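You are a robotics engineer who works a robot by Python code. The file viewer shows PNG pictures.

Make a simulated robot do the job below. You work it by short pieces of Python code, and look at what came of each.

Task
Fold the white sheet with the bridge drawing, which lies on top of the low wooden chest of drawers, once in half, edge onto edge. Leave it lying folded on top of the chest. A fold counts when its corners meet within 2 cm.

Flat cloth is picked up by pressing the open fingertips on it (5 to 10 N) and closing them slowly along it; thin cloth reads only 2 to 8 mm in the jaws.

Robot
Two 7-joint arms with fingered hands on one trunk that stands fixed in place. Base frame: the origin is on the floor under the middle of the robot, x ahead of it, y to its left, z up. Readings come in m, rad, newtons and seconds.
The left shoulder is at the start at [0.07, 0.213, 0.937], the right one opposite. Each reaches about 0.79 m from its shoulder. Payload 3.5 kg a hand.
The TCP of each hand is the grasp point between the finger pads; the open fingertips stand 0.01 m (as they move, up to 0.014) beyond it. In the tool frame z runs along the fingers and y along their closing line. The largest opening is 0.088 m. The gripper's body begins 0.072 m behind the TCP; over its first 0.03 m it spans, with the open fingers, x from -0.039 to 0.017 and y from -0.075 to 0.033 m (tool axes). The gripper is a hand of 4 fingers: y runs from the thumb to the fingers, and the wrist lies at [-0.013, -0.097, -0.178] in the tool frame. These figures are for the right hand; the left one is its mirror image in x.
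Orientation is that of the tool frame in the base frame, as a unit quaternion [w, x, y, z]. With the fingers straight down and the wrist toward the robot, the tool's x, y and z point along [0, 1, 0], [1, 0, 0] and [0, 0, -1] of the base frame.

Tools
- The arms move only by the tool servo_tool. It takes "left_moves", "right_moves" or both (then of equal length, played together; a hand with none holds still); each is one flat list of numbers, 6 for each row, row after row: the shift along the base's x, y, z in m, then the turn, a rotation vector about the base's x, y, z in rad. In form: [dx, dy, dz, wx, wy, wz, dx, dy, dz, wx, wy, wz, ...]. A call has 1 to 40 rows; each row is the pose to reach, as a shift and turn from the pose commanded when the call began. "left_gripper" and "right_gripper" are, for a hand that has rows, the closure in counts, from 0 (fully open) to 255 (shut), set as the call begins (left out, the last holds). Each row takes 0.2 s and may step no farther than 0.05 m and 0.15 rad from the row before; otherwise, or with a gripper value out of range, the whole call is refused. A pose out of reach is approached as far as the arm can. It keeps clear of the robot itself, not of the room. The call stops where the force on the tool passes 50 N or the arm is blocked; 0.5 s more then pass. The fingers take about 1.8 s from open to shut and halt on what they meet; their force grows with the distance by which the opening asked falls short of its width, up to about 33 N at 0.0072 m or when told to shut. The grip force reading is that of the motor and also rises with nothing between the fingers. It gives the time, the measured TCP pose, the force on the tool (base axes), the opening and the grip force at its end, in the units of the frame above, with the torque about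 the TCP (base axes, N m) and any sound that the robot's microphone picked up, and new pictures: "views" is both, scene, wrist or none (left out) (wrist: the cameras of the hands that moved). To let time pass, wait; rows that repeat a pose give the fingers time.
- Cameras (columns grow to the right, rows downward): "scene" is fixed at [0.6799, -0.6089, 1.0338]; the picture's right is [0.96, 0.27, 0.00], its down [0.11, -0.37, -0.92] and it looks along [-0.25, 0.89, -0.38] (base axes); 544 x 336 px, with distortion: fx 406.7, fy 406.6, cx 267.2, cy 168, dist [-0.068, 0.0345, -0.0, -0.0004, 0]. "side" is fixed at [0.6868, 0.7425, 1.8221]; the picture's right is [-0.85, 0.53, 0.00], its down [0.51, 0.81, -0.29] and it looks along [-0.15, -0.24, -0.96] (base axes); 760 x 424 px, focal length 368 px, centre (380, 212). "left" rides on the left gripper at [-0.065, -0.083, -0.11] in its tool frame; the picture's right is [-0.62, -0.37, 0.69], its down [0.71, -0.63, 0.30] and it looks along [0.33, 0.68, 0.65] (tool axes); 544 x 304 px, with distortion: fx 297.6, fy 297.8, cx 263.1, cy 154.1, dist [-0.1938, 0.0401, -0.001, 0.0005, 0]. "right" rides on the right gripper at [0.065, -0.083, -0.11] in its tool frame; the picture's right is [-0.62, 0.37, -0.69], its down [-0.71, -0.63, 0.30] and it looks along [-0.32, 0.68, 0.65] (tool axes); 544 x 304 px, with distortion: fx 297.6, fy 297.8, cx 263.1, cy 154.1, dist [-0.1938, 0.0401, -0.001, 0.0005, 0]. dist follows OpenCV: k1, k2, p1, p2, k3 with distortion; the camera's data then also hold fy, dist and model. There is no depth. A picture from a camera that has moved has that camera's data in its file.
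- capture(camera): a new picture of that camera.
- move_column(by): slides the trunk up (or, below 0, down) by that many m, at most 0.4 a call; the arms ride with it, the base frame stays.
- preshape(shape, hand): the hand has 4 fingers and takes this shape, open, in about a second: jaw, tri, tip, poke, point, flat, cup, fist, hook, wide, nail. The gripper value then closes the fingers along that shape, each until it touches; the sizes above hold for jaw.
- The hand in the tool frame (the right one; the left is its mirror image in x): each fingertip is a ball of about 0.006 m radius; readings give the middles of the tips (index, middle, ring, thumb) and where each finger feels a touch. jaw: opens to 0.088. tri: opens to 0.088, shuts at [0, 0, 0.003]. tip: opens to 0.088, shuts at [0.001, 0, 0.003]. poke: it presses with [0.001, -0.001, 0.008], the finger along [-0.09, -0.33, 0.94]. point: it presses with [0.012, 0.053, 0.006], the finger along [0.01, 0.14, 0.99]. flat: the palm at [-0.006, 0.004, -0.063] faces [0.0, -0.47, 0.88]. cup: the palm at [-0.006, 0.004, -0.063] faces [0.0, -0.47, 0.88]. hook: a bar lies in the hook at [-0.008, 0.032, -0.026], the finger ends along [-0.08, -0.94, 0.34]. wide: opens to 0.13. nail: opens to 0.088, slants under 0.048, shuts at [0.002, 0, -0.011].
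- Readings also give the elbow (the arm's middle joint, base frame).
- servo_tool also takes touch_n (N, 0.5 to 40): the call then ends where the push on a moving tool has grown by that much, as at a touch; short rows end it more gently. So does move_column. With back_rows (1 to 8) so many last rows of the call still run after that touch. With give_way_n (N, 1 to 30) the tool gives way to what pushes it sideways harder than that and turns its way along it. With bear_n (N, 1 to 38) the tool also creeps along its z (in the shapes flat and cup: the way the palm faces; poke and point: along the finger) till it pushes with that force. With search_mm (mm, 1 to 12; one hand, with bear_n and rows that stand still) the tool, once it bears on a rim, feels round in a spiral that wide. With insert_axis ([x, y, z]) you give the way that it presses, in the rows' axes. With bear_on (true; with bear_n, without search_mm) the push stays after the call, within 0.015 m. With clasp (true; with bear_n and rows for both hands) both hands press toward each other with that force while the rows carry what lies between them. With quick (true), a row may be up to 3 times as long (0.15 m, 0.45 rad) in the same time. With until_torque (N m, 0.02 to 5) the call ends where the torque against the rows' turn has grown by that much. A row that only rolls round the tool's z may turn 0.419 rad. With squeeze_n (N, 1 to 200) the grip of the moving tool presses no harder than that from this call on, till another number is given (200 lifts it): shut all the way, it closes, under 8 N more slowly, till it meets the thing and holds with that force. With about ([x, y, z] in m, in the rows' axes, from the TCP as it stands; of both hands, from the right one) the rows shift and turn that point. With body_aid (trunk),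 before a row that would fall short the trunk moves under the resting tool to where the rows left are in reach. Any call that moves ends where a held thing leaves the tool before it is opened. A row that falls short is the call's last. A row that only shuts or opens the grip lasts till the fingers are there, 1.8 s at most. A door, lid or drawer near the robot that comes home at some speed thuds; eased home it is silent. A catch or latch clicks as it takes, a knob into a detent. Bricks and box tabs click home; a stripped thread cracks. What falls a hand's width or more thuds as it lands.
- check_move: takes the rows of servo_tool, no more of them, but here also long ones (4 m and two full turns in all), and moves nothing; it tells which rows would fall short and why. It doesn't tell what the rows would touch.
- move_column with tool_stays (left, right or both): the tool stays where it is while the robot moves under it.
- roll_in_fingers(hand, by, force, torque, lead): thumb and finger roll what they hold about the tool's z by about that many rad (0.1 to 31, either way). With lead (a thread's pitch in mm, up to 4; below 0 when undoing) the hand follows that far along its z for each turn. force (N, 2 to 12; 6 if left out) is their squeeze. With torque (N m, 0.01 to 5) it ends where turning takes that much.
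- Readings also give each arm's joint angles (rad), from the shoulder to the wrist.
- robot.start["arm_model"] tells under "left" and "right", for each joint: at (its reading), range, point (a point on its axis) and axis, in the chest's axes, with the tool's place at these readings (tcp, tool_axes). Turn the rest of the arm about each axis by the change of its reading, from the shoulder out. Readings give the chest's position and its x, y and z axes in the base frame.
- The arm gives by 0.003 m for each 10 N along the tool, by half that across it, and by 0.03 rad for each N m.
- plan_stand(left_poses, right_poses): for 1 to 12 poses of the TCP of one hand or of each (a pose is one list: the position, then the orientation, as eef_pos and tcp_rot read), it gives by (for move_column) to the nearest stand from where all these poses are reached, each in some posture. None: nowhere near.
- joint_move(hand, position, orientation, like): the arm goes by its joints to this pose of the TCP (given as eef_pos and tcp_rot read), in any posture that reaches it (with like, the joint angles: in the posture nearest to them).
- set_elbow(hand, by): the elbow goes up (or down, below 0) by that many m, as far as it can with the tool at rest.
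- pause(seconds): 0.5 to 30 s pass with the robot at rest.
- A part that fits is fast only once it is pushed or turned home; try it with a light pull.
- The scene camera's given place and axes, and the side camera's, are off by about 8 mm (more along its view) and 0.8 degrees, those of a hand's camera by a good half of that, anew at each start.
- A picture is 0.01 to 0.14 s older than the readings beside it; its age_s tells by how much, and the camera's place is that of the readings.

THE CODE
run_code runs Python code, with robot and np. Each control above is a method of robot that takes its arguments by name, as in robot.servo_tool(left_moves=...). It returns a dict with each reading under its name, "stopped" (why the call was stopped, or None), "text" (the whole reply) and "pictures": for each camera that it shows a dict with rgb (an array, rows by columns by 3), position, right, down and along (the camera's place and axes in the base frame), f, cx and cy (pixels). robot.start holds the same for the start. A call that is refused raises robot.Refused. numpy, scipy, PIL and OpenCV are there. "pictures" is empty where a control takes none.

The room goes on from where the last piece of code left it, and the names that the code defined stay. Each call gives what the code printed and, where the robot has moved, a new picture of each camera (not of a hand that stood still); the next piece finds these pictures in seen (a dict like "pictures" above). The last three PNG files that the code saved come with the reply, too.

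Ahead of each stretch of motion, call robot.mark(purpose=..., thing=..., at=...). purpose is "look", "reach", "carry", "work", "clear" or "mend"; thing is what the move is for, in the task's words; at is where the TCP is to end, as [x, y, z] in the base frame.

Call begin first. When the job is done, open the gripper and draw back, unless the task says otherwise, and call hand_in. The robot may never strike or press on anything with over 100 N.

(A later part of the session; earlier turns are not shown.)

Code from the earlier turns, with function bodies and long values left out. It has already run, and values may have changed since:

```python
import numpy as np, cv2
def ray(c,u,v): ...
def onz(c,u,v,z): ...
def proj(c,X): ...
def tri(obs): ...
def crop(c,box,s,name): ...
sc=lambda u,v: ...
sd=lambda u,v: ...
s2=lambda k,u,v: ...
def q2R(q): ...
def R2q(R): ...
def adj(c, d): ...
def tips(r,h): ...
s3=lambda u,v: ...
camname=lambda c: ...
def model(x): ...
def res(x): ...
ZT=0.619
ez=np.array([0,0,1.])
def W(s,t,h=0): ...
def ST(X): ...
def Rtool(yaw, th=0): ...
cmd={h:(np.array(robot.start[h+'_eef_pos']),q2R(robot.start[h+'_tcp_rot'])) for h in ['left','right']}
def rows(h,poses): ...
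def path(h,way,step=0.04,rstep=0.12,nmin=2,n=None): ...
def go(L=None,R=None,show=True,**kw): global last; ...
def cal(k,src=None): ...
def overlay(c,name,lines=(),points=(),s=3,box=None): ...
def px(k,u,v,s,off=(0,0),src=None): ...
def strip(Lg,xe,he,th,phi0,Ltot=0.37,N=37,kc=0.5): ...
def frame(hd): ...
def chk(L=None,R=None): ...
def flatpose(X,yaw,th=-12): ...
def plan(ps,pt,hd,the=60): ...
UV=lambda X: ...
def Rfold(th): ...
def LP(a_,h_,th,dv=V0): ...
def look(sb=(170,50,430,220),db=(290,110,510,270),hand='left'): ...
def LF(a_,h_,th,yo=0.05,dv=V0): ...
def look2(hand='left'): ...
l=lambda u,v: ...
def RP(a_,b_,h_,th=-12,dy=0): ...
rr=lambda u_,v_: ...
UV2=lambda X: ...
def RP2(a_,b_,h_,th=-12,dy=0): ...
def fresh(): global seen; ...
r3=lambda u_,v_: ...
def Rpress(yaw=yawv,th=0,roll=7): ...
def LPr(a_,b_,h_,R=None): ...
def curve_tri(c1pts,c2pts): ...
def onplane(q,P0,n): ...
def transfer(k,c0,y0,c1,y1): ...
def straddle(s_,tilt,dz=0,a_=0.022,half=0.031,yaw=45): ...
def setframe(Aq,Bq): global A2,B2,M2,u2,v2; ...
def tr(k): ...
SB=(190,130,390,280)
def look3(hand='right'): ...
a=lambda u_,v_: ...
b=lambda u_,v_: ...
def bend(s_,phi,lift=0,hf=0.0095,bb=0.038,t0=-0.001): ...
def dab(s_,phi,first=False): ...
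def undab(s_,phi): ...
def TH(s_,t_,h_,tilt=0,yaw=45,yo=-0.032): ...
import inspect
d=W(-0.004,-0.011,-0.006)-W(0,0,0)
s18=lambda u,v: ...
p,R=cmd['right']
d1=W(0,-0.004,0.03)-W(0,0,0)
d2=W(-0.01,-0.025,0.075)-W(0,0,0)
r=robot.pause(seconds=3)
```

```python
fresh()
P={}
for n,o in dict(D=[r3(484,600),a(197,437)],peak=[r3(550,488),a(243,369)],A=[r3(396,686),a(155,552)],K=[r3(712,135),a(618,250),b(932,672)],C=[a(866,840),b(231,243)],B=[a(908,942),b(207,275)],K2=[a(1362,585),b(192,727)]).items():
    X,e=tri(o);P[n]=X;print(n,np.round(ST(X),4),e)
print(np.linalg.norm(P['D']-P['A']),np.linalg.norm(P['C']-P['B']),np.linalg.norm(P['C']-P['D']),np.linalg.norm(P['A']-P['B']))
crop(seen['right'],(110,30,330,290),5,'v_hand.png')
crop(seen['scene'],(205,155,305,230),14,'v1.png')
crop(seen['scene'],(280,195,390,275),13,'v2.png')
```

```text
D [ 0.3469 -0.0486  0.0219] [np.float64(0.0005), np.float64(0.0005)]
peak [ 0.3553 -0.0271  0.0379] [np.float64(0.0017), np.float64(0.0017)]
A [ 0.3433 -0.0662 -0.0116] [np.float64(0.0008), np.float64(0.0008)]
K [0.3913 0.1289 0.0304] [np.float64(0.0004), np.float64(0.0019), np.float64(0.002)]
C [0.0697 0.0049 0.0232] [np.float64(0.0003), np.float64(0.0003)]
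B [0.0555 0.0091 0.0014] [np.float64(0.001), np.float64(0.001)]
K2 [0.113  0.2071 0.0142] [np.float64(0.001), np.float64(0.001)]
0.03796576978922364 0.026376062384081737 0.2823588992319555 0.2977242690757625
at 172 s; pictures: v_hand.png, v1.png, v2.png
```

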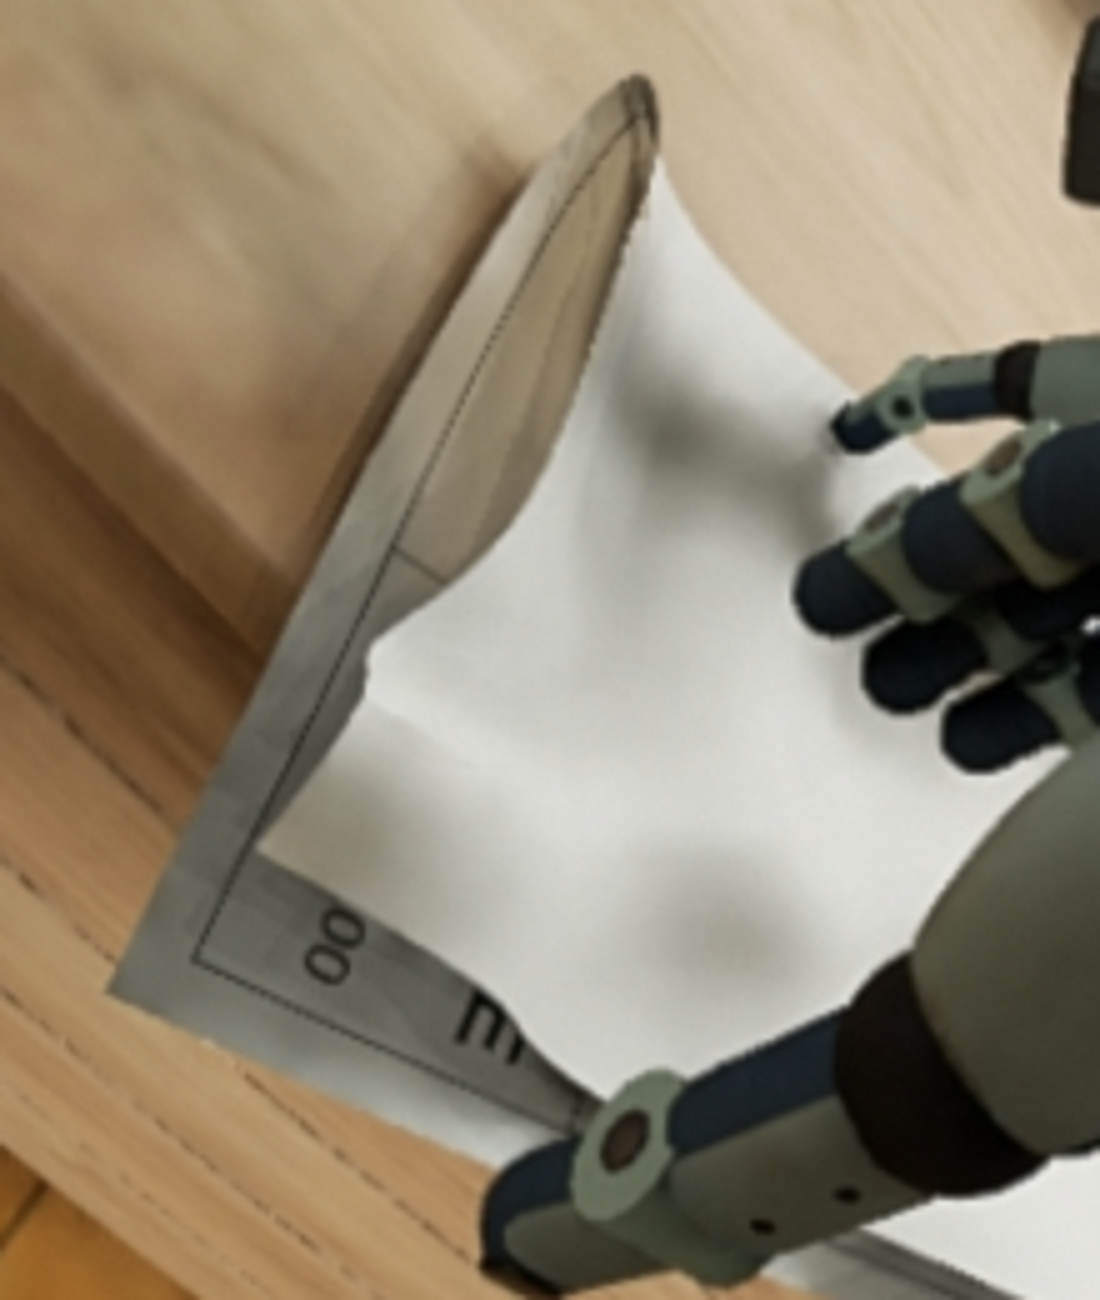

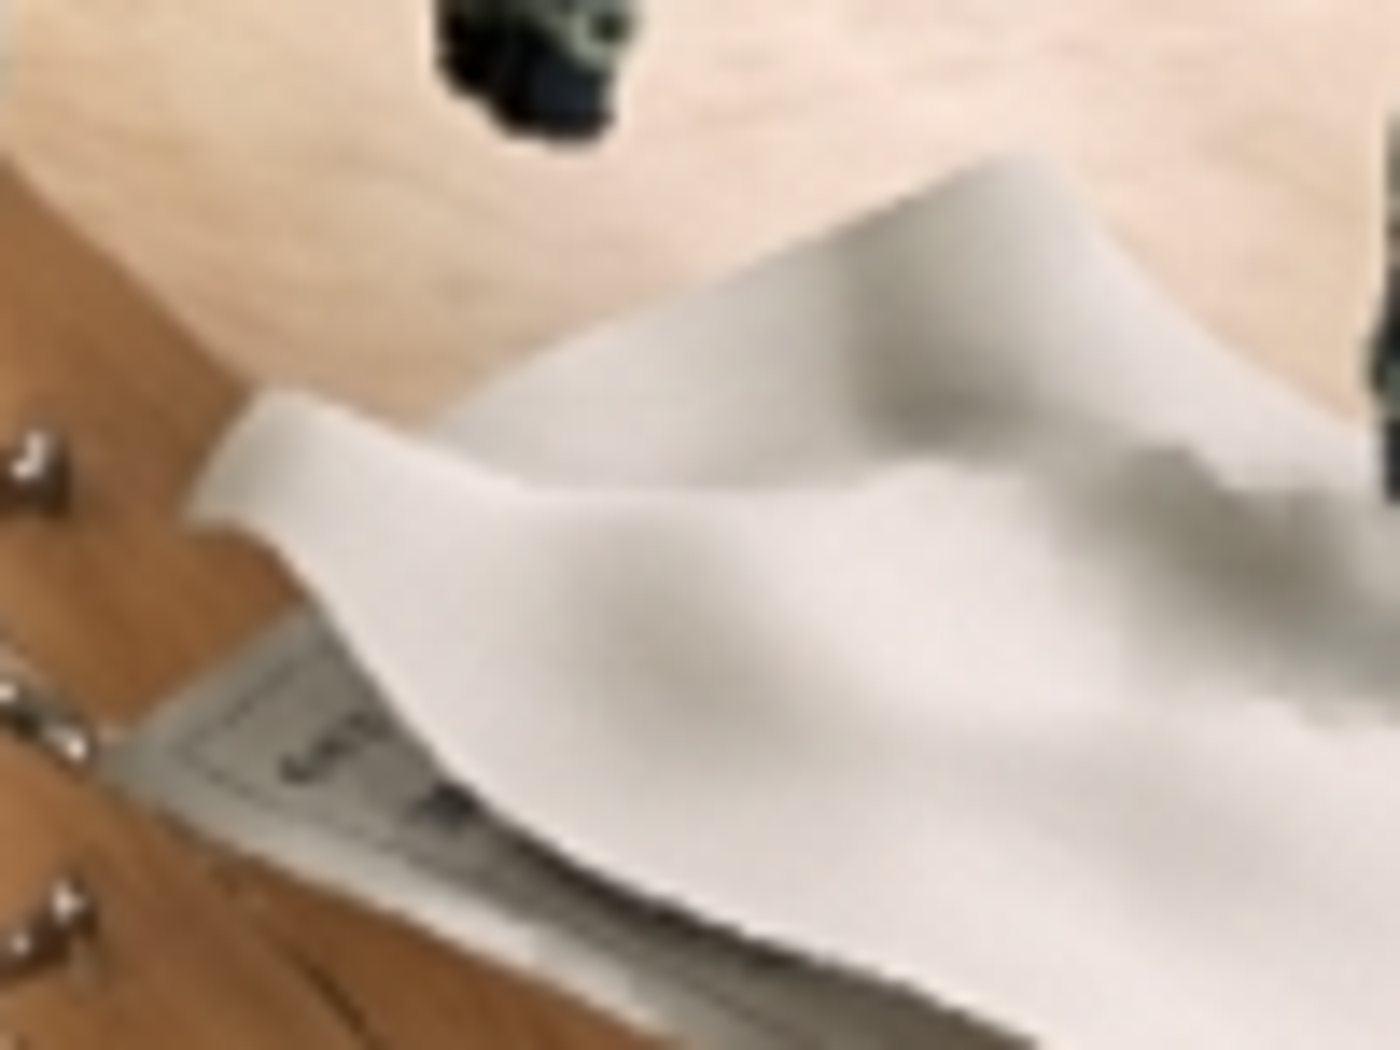

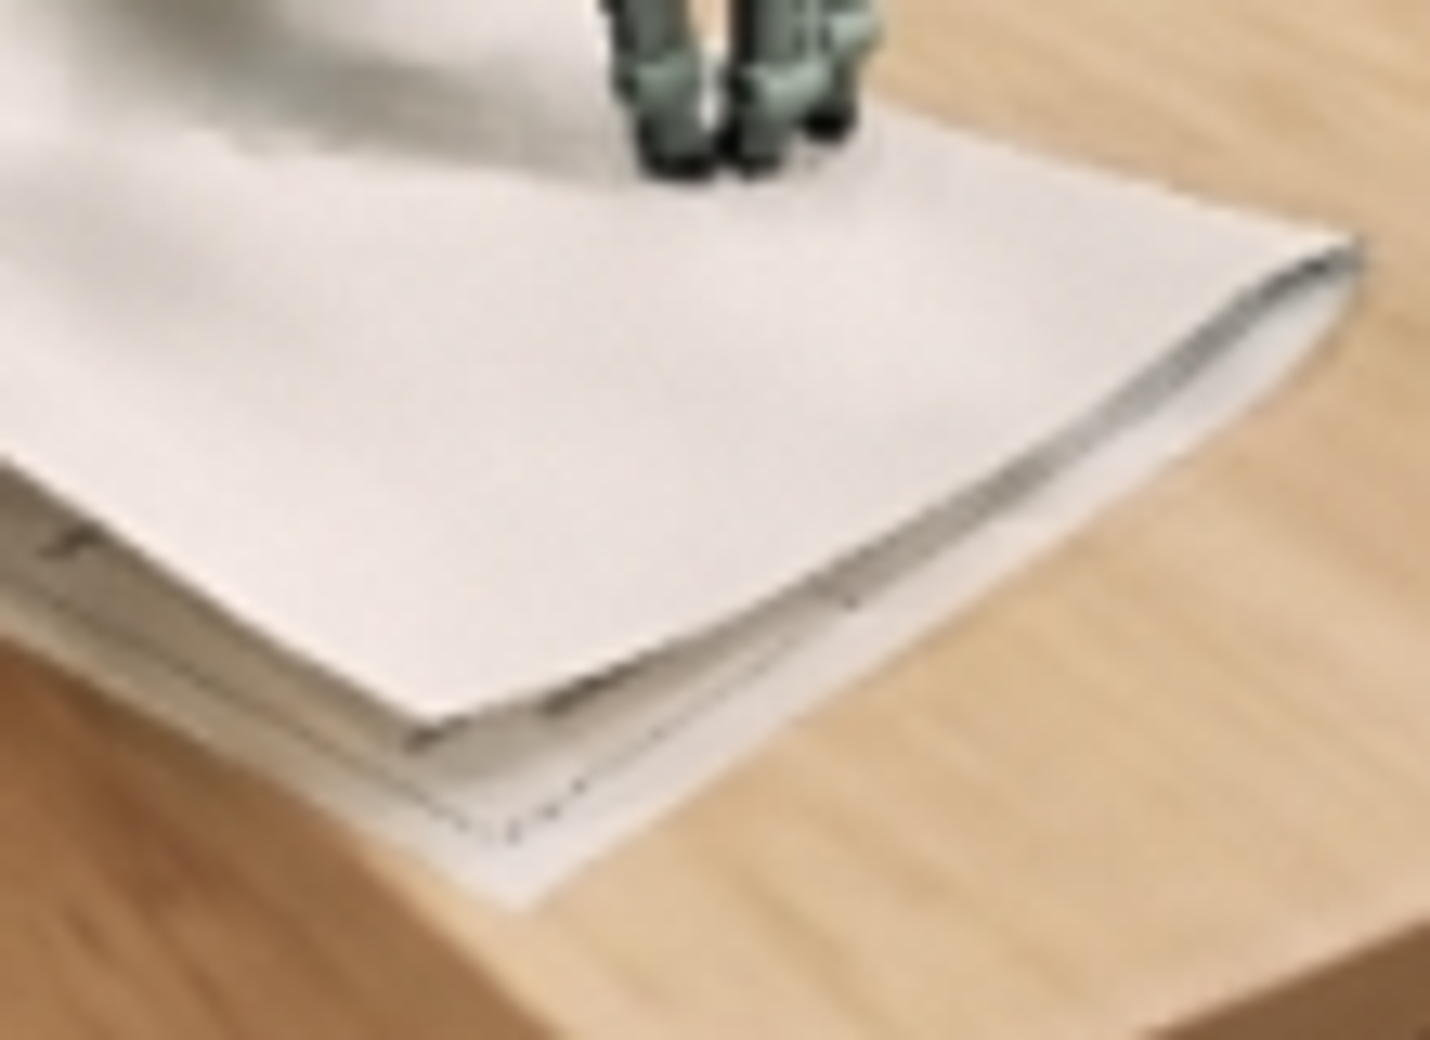

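```python
p,R=cmd['left']
R=Rtool(-45)
robot.mark(purpose='clear',thing='white sheet with the bridge drawing',at=[float(x) for x in p+ez*0.055])
r=go(L=path('left',[(p+ez*0.055,R)],step=0.009),show=False)
print(r['left_ft_force'],np.round(ST(tips(r,'left')),3))
r=robot.pause(seconds=3)
fresh();look3('right')
```

```text
[-0.2, 0.3, 0.0] [[0.197 0.136 0.064]
 [0.197 0.15  0.063]
 [0.196 0.164 0.066]
 [0.298 0.141 0.066]]
at 177 s; pictures: scene, left, side, v1.png, v2.png, v_hand.png
```

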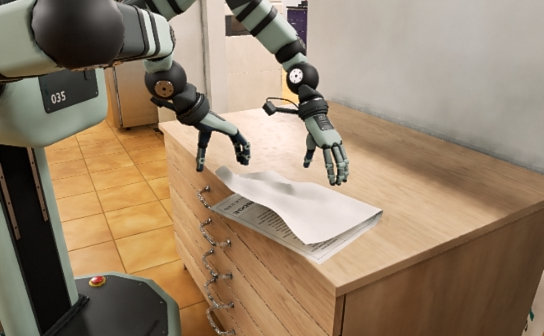

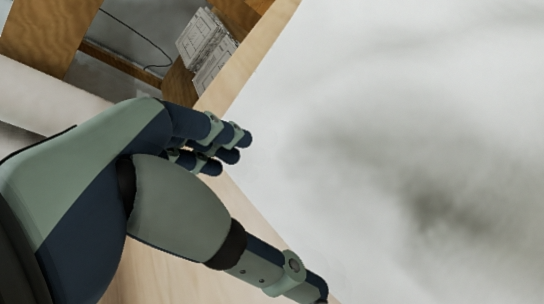

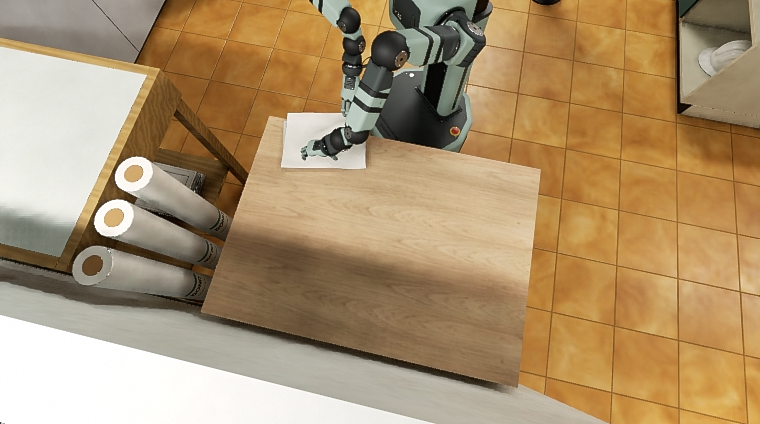

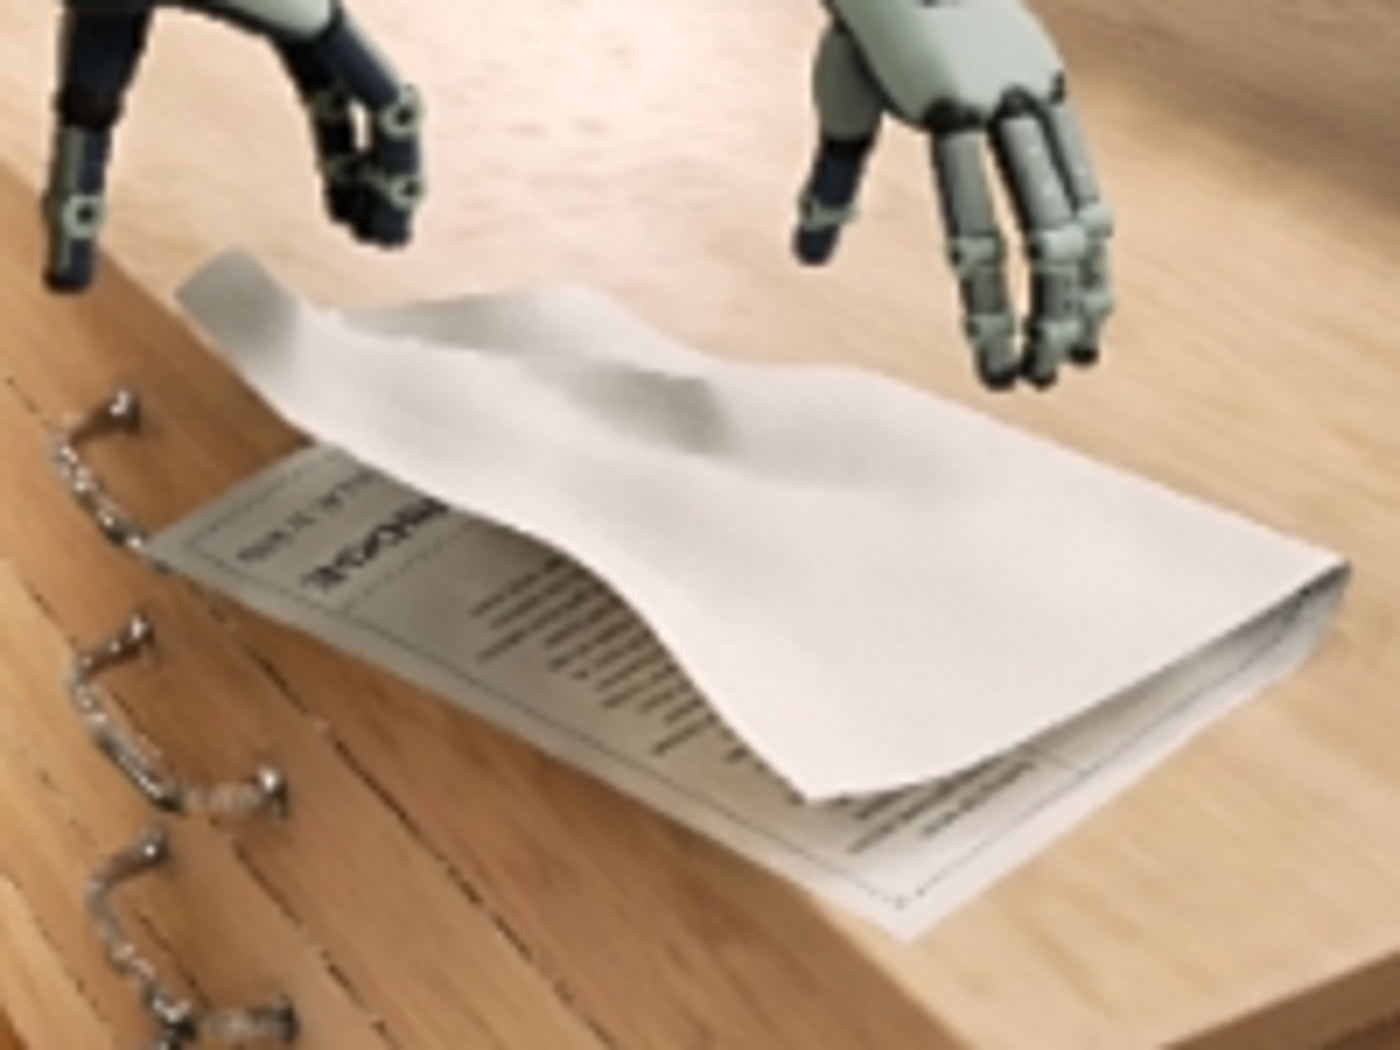

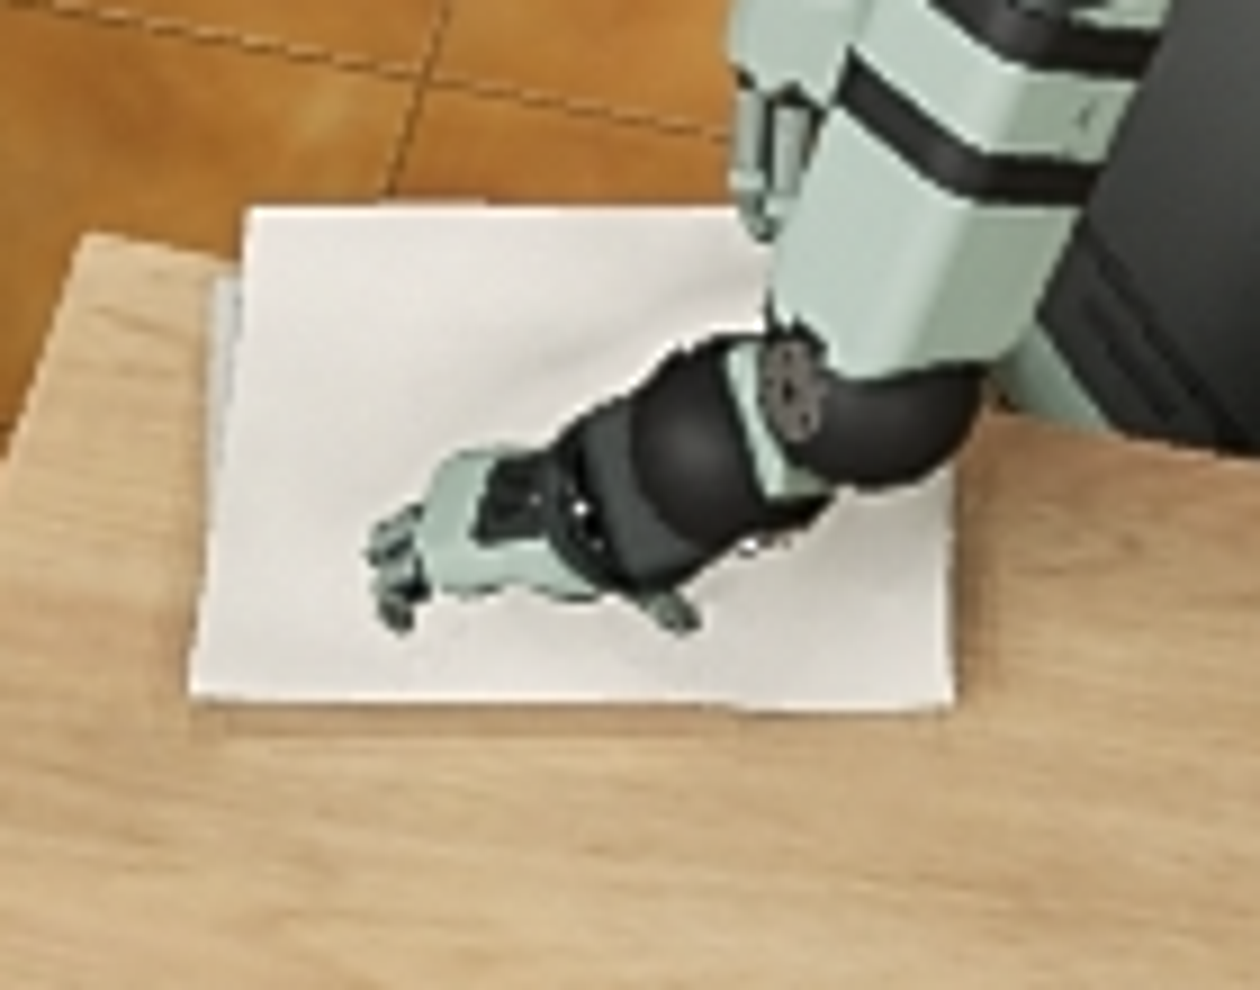

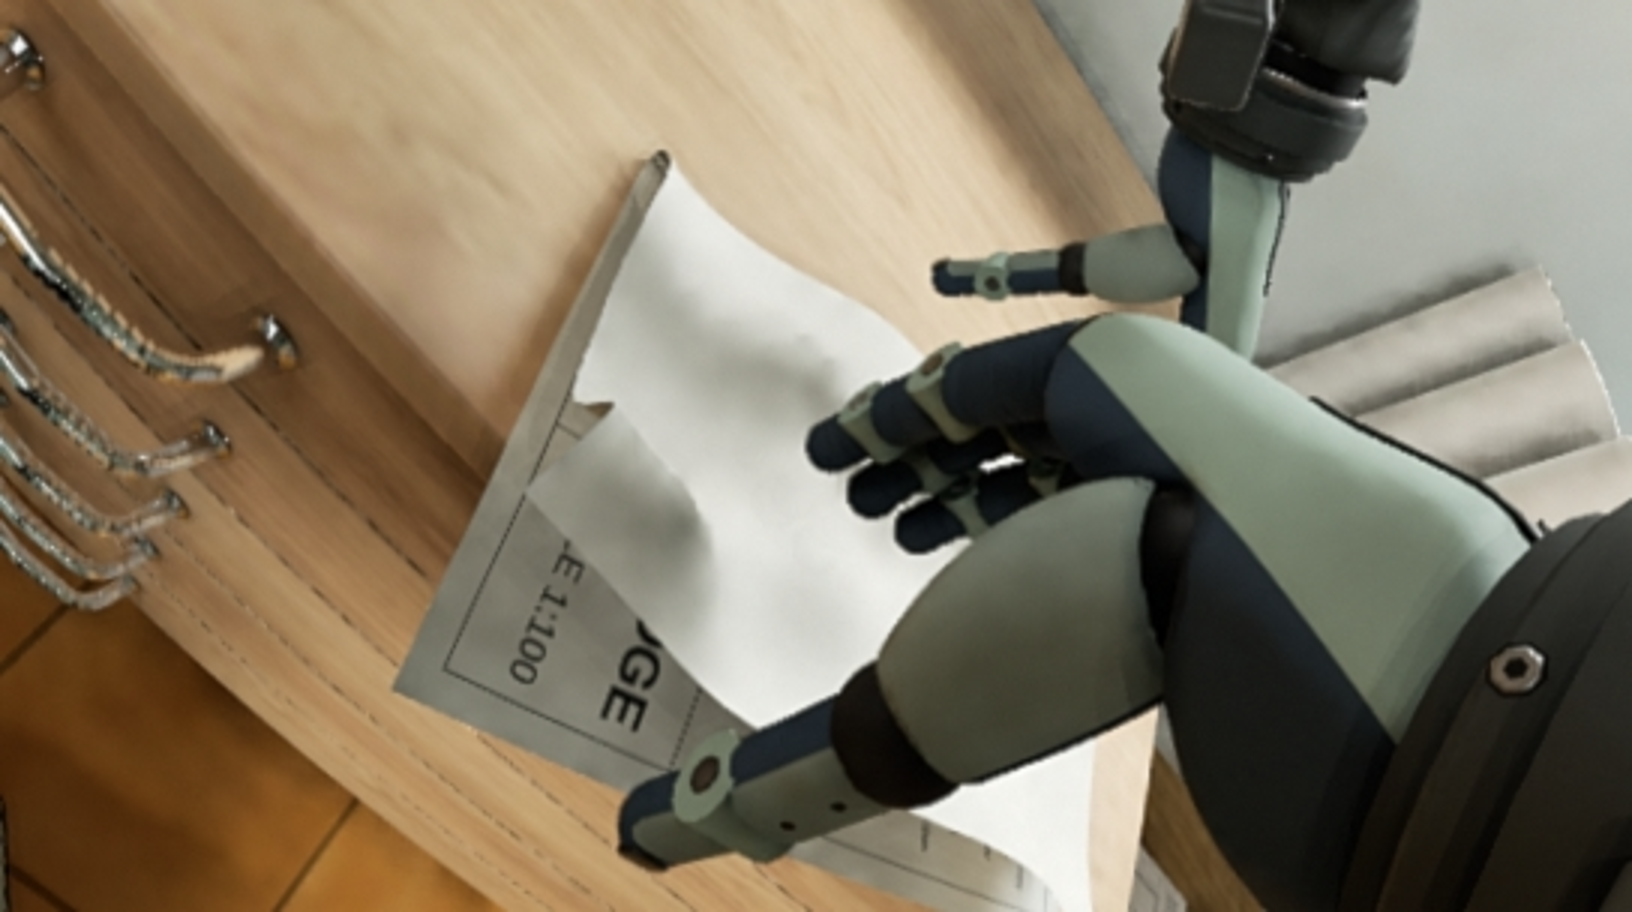

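```python
fresh()
S0={k:seen[k] for k in seen}
P={}
for n,o in dict(D=[r3(526,492),a(176,292)],peak=[r3(612,402),a(238,248)],A=[r3(393,688),a(148,550)],K=[r3(662,152),a(590,288),b(955,708)],C=[a(808,802),b(247,208)],B=[a(906,940),b(213,278)],K2=[a(1350,566),b(190,695)]).items():
    X,e=tri(o);P[n]=X;print(n,np.round(ST(X),4),e)
print(np.linalg.norm(P['D']-P['A']),np.linalg.norm(P['C']-P['B']),np.linalg.norm(P['C']-P['D']),np.linalg.norm(P['A']-P['B']))
def enh(c,box,s,fn,lo=120,hi=250):
    from PIL import Image
    im=Image.fromarray(c['rgb']).crop(box);im=im.resize((im.width*s,im.height*s),Image.BICUBIC)
    A=np.clip((np.asarray(im).astype(float)-lo)/(hi-lo),0,1)*255
    Image.fromarray(A.astype('uint8')).save(fn)
enh(seen['right'],(110,30,380,304),5,'v_hand.png',60,245)
enh(seen['scene'],(205,155,390,270),9,'v1.png',120,250)
enh(seen['left'],(0,0,544,304),3,'v2.png',100,240)
```

```text
D [ 0.3633 -0.0463  0.0634] [np.float64(0.0004), np.float64(0.0004)]
peak [ 0.364  -0.0244  0.0737] [np.float64(0.0003), np.float64(0.0003)]
A [ 0.3439 -0.0678 -0.0106] [np.float64(0.0004), np.float64(0.0004)]
K [0.4007 0.1286 0.01  ] [np.float64(0.0029), np.float64(0.0071), np.float64(0.006)]
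C [ 0.0762 -0.0068  0.0337] [np.float64(0.001), np.float64(0.001)]
B [0.0577 0.0097 0.0004] [np.float64(0.0007), np.float64(0.0007)]
K2 [0.1114 0.1983 0.0236] [np.float64(0.0001), np.float64(0.0001)]
0.07938508581573114 0.04150520862351556 0.2913235243485823 0.29666507734102393
at 177 s; pictures: v_hand.png, v1.png, v2.png
```

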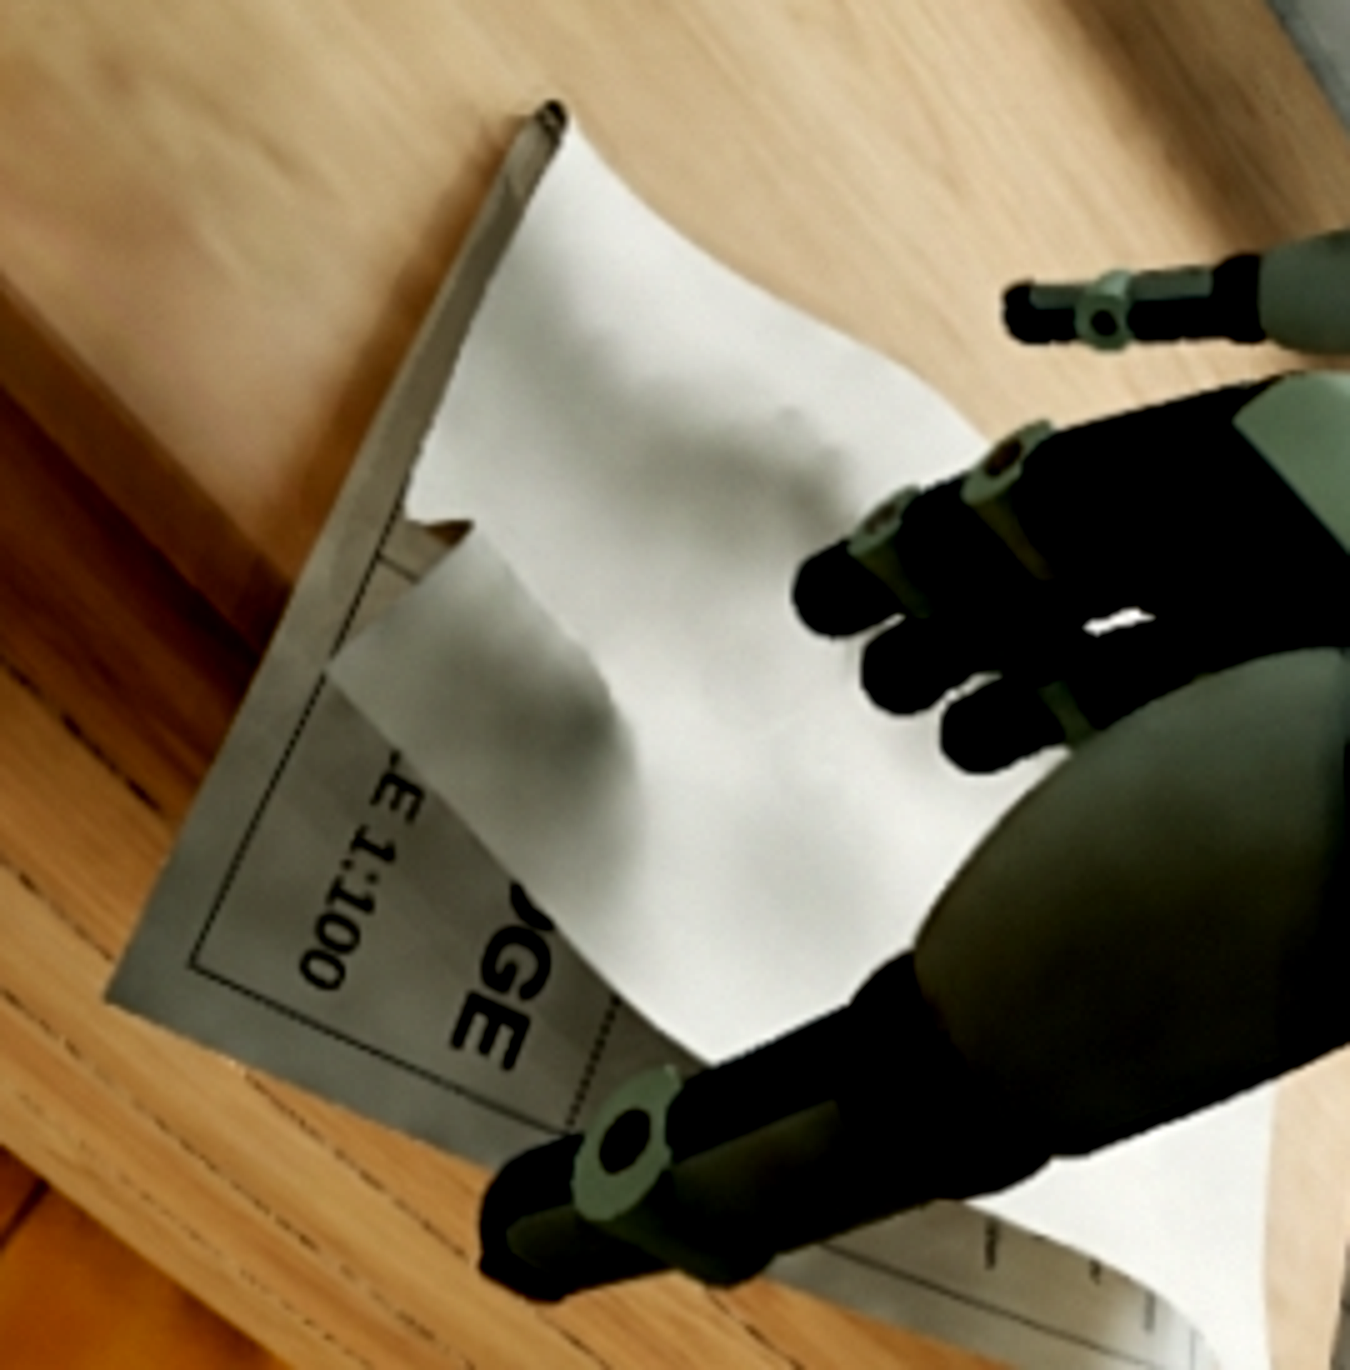

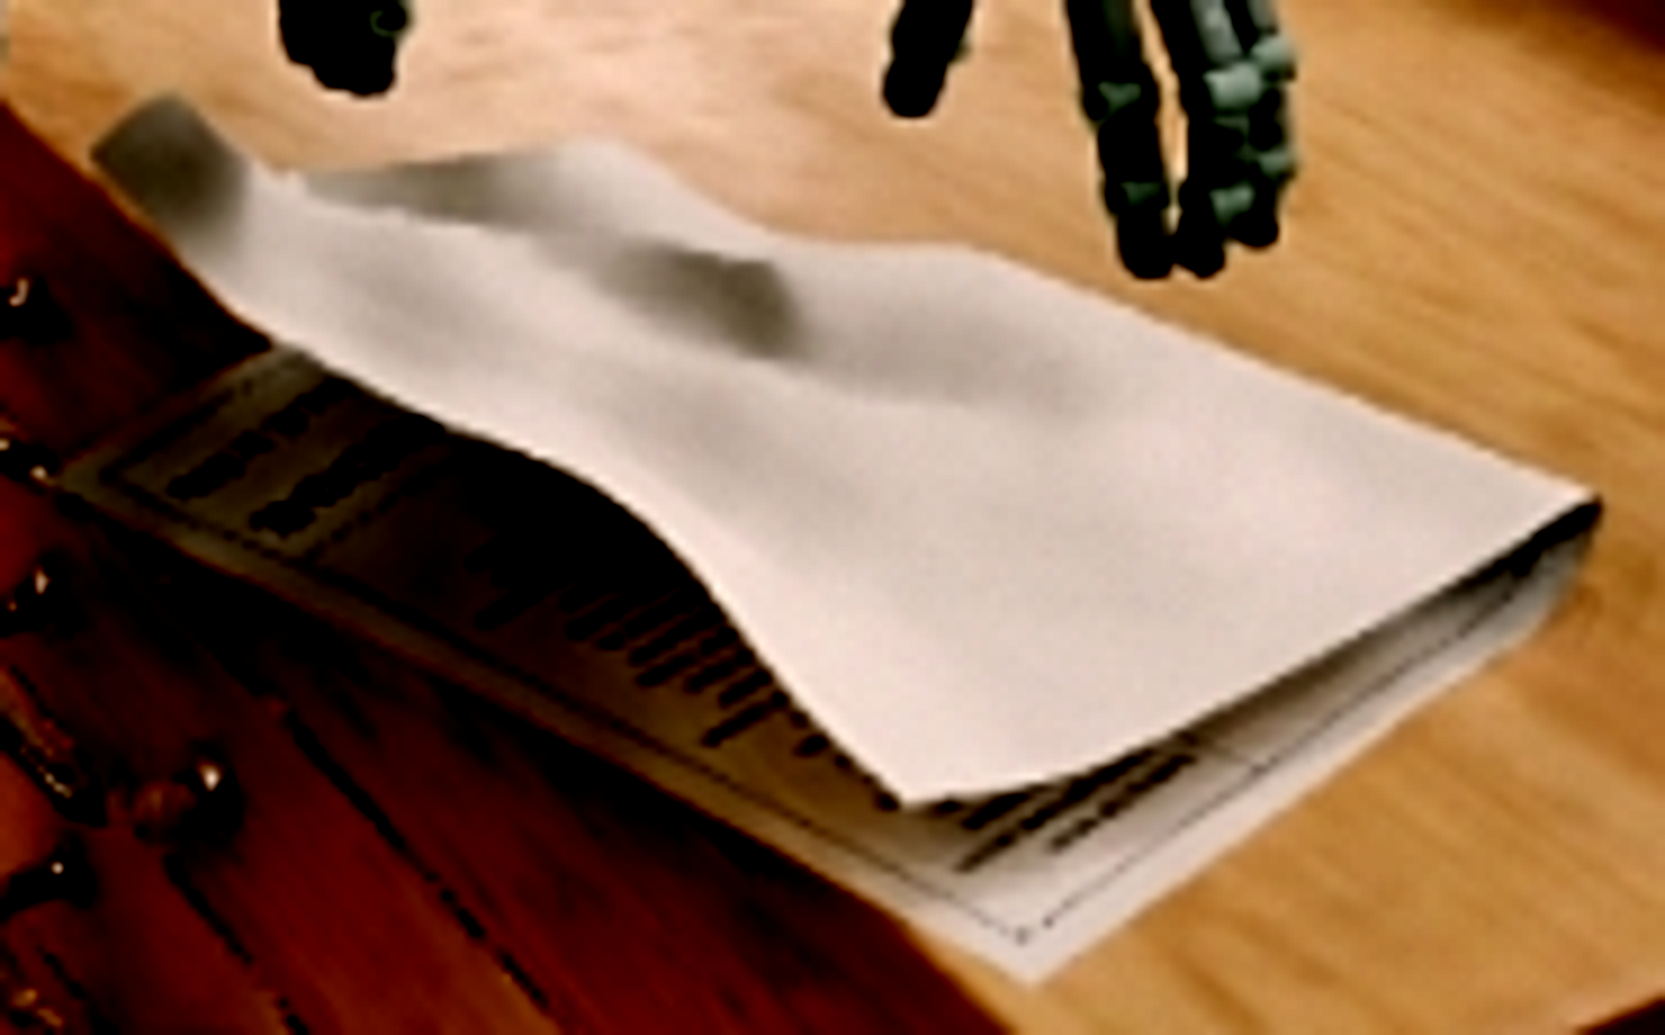

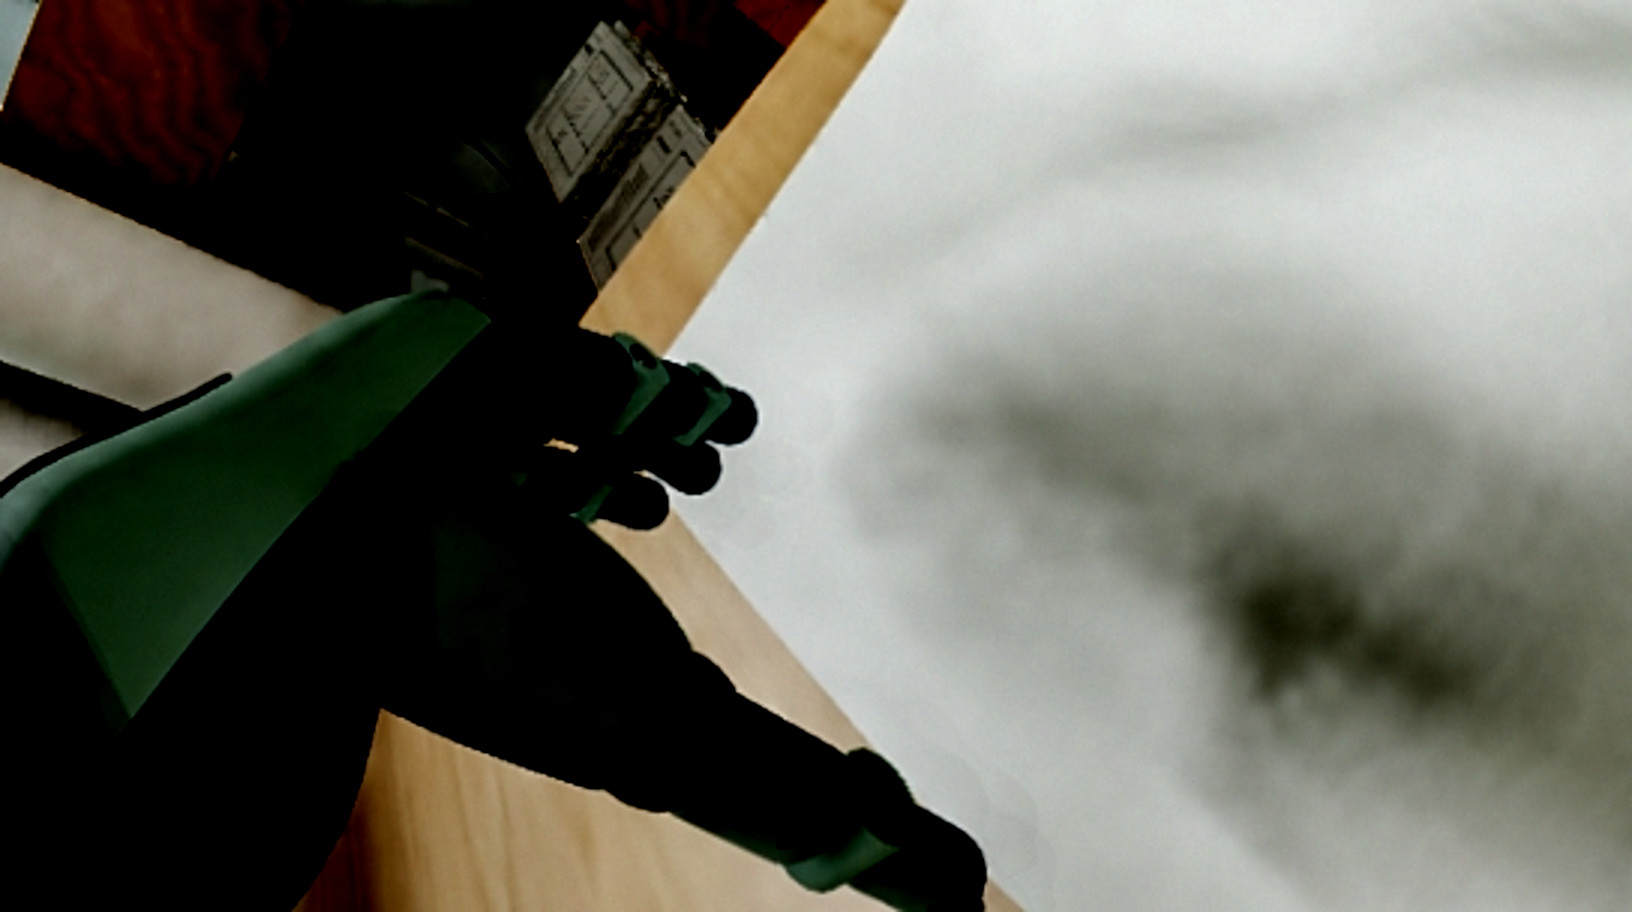

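```python
import time
fresh()
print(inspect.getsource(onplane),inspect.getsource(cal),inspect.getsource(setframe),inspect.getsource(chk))
A_,B_=P['A'].copy(),P['B'].copy();A_[2]=B_[2]=ZT
uu=(A_-B_)/np.linalg.norm(A_-B_);vv=np.cross(uu,ez);vv*=np.sign(vv@(P['K2']-B_))
SF=lambda X:np.round(np.array([(X-B_)@uu,(X-B_)@vv,X[2]-ZT]),4)
print('yaw v',np.degrees(np.arctan2(vv[1],vv[0])))
for n in P:print(n,SF(P[n]))
def vplane(P0,P1):
    n=np.cross(P1-P0,ez);return P0,n/np.linalg.norm(n)
print('C side');pl=vplane(P['C'],P['K2'])
for q in [(808,802),(870,790),(930,779),(980,763),(1050,730),(1130,685),(1220,632),(1300,585),(1345,563)]:print(SF(onplane(a(*q),*pl)))
print('B side');pl=vplane(P['B'],P['K2'])
for q in [(906,940),(1050,838),(1200,722),(1270,685),(1305,660),(1335,620),(1350,570)]:print(SF(onplane(a(*q),*pl)))
print('CD');pl=vplane(P['C'],P['D'])
for q in [(808,802),(740,735),(690,672),(640,612),(570,555),(500,522),(420,490),(350,455),(290,420),(230,350),(176,292)]:print(SF(onplane(a(*q),*pl)))
crop(seen['scene'],(280,195,390,275),13,'v2.png')
```

```text
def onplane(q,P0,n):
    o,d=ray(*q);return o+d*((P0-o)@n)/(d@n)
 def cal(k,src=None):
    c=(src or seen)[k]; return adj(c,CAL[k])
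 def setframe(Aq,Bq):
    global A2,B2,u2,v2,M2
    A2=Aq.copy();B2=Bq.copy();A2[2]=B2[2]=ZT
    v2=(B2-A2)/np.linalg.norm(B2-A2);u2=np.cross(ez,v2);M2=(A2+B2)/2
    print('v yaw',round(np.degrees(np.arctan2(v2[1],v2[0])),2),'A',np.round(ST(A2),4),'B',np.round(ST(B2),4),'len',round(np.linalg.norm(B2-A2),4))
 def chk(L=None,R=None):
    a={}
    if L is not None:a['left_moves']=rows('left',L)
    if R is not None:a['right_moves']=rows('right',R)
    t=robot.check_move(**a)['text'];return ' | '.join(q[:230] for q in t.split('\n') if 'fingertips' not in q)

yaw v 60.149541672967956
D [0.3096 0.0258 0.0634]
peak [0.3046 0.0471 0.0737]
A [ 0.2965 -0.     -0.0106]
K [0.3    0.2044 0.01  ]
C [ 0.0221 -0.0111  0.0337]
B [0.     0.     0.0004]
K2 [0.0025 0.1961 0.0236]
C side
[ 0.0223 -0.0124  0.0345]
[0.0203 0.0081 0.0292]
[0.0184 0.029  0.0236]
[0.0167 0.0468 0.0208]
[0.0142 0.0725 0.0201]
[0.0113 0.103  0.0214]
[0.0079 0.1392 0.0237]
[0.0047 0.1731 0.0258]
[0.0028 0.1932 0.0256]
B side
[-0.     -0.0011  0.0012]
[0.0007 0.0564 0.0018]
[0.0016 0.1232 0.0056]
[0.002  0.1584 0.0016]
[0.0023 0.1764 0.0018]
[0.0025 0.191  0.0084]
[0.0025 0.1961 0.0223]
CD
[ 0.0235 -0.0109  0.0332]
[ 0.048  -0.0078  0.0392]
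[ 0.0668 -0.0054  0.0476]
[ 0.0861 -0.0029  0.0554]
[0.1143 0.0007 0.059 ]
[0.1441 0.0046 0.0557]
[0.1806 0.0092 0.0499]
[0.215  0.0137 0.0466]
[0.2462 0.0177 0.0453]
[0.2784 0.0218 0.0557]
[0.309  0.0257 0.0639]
at 177 s; pictures: v2.png
```

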